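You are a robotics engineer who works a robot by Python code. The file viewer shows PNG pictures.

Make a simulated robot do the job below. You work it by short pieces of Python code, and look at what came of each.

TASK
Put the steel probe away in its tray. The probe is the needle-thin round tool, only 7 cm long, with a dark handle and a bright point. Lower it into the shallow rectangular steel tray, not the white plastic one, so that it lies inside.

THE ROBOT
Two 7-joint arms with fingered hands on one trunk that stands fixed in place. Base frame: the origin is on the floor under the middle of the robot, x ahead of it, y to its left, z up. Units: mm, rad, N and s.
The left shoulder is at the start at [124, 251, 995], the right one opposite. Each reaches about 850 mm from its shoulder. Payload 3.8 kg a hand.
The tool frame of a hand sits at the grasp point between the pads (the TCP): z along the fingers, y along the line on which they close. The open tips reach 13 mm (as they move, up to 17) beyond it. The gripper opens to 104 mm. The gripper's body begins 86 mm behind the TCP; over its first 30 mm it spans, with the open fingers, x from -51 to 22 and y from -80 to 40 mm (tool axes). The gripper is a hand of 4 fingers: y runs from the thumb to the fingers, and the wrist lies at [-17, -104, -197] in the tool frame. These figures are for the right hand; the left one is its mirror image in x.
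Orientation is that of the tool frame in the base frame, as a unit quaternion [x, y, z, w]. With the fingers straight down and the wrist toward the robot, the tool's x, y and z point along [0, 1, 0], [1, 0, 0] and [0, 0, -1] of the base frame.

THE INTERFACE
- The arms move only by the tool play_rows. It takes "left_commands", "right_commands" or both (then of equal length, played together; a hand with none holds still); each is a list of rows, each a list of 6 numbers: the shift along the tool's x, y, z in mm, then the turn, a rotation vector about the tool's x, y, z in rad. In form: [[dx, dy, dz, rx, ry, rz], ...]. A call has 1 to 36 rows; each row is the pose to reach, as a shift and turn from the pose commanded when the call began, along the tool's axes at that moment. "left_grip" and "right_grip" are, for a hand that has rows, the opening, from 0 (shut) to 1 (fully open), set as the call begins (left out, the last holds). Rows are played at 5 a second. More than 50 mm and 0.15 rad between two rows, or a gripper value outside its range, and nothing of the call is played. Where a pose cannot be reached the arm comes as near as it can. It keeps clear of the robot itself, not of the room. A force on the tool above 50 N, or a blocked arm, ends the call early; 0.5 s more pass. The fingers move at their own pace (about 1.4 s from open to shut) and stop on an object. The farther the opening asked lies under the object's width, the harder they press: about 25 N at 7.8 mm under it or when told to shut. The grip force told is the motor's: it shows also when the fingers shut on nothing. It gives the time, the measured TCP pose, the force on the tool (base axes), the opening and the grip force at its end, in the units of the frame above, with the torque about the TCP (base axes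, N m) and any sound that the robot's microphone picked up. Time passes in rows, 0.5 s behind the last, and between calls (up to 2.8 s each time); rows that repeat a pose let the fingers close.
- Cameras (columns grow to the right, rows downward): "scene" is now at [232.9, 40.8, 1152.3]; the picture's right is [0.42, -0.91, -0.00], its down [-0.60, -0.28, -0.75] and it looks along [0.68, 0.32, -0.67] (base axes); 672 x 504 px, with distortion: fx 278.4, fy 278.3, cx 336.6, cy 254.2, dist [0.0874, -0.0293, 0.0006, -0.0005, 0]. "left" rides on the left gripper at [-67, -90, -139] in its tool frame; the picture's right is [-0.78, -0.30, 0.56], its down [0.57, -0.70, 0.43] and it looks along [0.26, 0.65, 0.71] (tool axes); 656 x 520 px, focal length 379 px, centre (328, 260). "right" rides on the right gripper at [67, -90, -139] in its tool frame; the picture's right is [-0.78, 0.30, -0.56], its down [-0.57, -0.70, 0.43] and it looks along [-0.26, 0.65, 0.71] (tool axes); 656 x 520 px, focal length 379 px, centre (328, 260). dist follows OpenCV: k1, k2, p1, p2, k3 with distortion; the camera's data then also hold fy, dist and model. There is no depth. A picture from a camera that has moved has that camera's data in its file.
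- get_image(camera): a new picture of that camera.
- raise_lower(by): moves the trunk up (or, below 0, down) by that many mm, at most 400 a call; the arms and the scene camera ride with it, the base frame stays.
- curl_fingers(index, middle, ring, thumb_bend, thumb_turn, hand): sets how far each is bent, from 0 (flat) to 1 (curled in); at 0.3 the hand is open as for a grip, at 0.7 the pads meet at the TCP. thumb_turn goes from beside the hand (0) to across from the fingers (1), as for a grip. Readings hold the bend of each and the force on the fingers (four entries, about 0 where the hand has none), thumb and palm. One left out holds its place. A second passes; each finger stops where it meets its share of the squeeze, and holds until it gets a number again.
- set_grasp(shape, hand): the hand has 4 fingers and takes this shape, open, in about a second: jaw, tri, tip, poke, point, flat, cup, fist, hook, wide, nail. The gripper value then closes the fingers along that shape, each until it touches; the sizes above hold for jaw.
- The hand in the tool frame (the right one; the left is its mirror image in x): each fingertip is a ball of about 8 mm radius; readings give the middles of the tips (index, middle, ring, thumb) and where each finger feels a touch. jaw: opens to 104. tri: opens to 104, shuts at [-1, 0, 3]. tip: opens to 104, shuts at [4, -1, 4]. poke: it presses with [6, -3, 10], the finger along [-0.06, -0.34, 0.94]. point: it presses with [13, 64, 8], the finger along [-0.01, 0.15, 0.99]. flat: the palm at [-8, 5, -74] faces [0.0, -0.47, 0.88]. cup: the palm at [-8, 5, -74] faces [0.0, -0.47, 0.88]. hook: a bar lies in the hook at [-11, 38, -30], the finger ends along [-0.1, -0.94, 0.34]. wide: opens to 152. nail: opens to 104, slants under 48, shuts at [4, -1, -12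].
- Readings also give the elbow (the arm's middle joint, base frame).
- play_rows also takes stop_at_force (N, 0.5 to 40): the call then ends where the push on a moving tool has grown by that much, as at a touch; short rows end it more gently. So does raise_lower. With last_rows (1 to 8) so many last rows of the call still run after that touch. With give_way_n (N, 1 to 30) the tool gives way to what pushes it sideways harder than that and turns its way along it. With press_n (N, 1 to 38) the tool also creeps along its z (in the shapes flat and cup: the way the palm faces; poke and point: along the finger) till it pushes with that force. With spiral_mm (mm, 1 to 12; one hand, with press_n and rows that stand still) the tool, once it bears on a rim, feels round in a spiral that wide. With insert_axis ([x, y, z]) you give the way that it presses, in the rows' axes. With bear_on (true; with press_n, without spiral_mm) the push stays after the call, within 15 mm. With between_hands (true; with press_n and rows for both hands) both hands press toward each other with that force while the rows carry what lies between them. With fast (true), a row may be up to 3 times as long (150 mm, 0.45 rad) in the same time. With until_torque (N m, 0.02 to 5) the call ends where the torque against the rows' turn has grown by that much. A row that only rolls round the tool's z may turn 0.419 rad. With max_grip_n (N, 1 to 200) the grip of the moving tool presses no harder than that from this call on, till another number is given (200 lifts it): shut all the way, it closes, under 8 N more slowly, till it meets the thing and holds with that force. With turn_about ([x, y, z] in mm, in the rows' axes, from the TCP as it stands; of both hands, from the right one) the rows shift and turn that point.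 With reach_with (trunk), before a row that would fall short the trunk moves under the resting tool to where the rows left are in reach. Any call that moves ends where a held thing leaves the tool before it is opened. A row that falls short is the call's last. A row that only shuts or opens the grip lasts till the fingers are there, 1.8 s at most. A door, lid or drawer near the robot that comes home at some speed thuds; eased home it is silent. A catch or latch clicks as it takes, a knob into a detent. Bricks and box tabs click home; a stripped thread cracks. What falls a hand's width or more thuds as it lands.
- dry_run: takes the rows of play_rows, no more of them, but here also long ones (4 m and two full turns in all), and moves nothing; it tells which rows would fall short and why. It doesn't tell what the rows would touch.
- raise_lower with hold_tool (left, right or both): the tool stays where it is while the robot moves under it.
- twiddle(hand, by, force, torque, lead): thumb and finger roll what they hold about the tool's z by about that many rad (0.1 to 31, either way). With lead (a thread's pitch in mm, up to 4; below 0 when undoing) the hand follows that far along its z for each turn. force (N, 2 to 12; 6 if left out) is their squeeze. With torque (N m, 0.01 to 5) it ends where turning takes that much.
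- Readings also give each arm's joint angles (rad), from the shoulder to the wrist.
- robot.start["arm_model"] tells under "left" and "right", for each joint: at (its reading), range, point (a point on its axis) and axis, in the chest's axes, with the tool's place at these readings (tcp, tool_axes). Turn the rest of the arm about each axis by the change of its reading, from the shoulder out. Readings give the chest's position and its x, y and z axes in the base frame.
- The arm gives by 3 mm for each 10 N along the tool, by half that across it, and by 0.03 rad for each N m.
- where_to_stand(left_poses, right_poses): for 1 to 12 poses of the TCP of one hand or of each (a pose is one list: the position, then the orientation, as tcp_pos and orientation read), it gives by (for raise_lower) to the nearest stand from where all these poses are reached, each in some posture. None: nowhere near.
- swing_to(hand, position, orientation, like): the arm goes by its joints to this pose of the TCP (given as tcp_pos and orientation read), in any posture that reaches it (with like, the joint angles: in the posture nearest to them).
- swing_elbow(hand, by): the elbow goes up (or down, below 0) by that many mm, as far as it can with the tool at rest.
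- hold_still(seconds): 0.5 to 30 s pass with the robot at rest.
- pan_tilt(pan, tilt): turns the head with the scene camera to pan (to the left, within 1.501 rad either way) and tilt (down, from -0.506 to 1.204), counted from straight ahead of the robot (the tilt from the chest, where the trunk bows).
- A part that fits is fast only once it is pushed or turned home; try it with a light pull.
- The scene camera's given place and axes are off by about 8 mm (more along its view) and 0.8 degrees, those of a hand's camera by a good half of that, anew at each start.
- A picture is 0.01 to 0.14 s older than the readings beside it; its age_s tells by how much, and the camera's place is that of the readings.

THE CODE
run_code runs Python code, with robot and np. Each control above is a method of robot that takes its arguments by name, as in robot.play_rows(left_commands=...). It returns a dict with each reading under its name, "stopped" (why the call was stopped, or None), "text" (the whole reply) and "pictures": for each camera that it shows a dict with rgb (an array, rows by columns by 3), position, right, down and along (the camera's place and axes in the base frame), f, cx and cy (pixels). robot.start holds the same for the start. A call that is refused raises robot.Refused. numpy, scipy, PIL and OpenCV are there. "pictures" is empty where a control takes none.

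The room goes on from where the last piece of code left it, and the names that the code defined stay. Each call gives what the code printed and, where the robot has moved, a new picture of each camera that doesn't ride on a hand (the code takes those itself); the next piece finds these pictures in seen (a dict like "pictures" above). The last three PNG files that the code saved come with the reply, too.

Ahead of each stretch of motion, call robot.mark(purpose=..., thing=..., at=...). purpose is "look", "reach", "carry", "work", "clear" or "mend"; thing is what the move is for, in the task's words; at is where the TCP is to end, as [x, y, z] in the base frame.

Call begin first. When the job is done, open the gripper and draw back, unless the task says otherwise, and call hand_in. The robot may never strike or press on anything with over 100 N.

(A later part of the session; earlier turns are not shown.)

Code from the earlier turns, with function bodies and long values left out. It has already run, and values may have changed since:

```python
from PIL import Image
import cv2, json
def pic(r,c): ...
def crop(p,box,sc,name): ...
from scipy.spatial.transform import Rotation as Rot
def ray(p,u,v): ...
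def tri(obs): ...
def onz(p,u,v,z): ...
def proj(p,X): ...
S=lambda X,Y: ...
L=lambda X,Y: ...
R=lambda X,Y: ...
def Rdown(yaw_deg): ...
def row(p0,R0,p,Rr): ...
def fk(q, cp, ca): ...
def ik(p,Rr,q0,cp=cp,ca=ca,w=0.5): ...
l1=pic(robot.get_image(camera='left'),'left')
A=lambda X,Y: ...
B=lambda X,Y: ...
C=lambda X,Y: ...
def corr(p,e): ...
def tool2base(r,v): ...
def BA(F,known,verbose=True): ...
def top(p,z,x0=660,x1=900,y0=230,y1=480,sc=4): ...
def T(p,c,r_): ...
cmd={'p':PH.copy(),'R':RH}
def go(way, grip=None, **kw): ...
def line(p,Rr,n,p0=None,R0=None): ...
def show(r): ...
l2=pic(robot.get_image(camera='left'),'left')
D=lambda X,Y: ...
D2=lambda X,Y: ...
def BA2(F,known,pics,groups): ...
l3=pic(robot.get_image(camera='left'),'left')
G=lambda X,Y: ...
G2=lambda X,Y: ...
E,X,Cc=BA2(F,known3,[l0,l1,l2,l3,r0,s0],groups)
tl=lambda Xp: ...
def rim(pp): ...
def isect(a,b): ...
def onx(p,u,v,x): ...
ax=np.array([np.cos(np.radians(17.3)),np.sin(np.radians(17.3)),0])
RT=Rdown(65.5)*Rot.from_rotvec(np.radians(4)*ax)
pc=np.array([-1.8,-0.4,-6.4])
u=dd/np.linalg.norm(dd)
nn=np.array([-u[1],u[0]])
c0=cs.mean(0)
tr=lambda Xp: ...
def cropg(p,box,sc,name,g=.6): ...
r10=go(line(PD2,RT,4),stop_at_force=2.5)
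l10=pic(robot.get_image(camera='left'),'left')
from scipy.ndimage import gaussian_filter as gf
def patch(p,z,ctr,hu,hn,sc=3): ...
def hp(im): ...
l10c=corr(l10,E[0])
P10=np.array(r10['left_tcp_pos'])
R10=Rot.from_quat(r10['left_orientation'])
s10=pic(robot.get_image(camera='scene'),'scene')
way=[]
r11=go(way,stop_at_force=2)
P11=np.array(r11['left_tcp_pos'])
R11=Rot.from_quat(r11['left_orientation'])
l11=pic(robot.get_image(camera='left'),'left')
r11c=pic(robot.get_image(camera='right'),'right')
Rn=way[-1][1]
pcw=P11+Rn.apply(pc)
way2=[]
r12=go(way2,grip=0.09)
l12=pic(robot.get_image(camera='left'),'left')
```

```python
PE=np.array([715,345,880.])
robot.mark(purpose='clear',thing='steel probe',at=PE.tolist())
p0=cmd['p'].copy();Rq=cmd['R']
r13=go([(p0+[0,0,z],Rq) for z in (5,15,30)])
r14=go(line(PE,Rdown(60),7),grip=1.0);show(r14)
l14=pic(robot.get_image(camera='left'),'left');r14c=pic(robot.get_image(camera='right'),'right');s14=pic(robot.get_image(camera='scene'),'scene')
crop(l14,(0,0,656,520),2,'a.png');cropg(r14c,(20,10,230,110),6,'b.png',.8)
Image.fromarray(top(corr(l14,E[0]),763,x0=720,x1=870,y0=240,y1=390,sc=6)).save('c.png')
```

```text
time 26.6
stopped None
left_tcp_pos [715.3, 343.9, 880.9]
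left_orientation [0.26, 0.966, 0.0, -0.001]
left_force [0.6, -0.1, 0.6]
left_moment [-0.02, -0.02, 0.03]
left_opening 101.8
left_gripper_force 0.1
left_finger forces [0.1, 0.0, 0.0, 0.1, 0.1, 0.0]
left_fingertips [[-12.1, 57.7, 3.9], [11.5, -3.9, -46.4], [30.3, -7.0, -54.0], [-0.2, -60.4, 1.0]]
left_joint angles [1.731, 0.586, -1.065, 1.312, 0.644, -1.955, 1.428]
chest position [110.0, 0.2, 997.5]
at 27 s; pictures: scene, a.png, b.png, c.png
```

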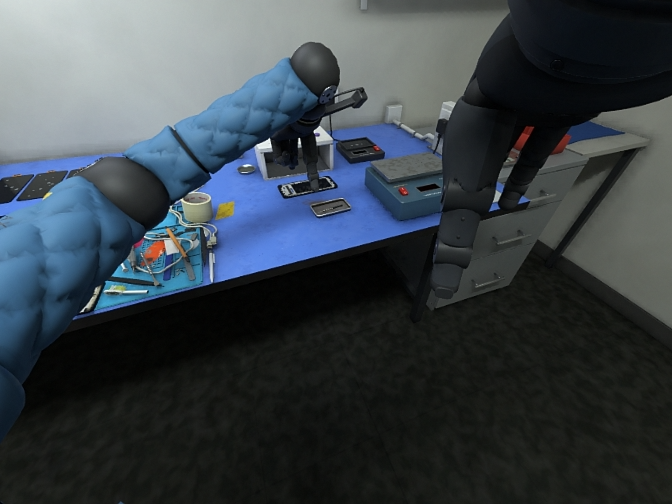

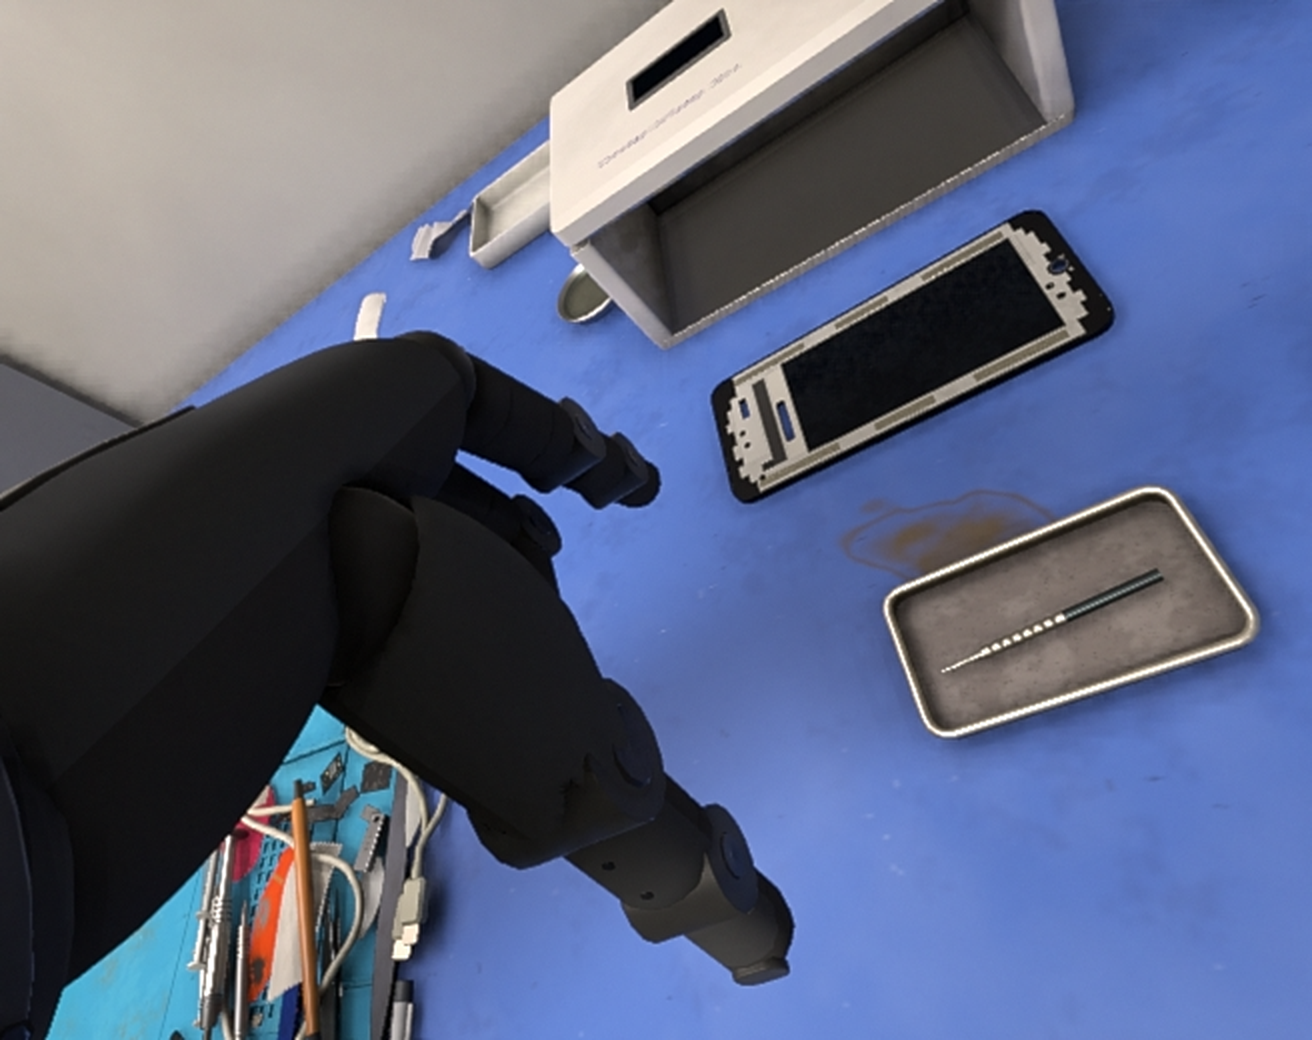

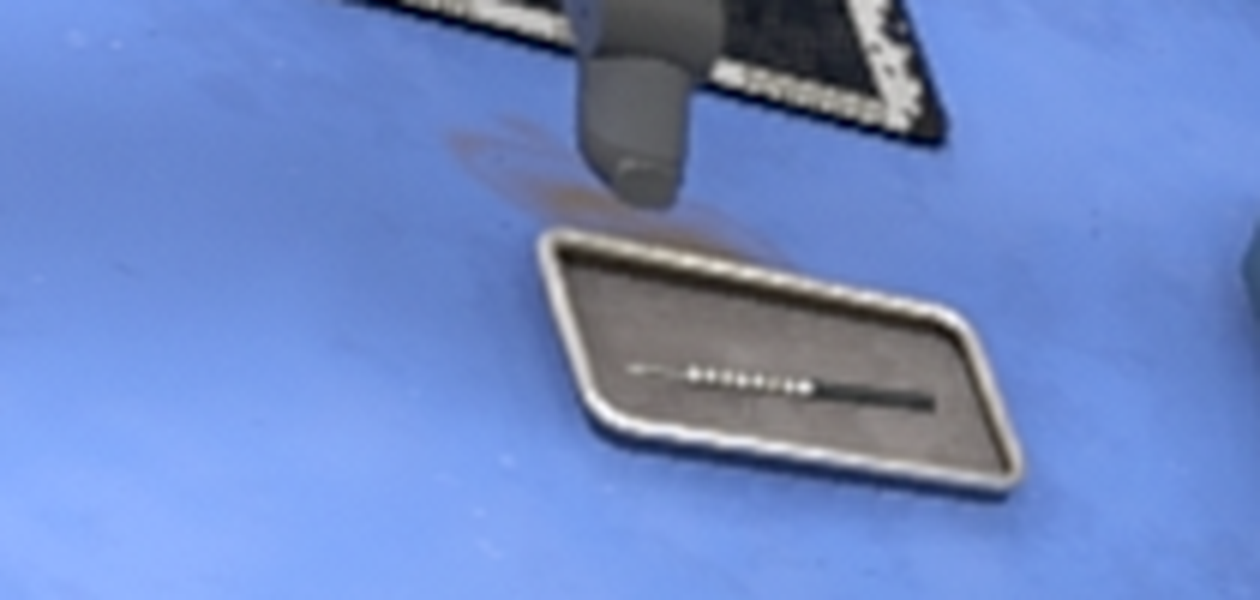

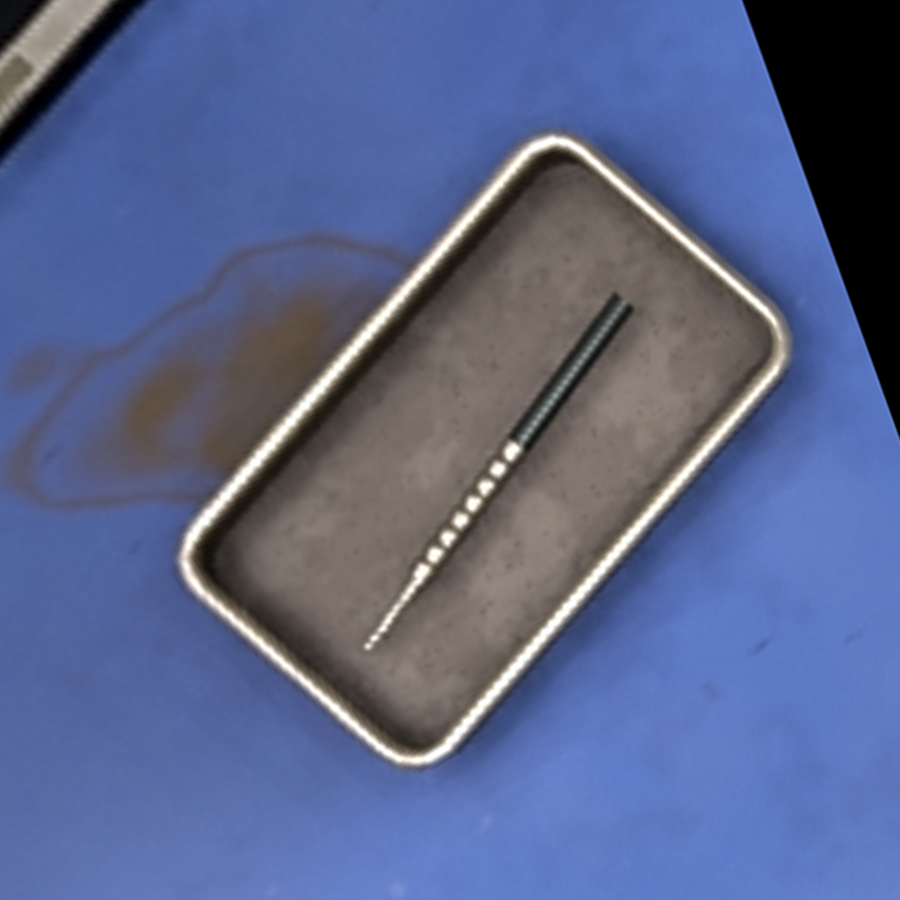

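Request:
hand_in()

```text
Handed in.
```

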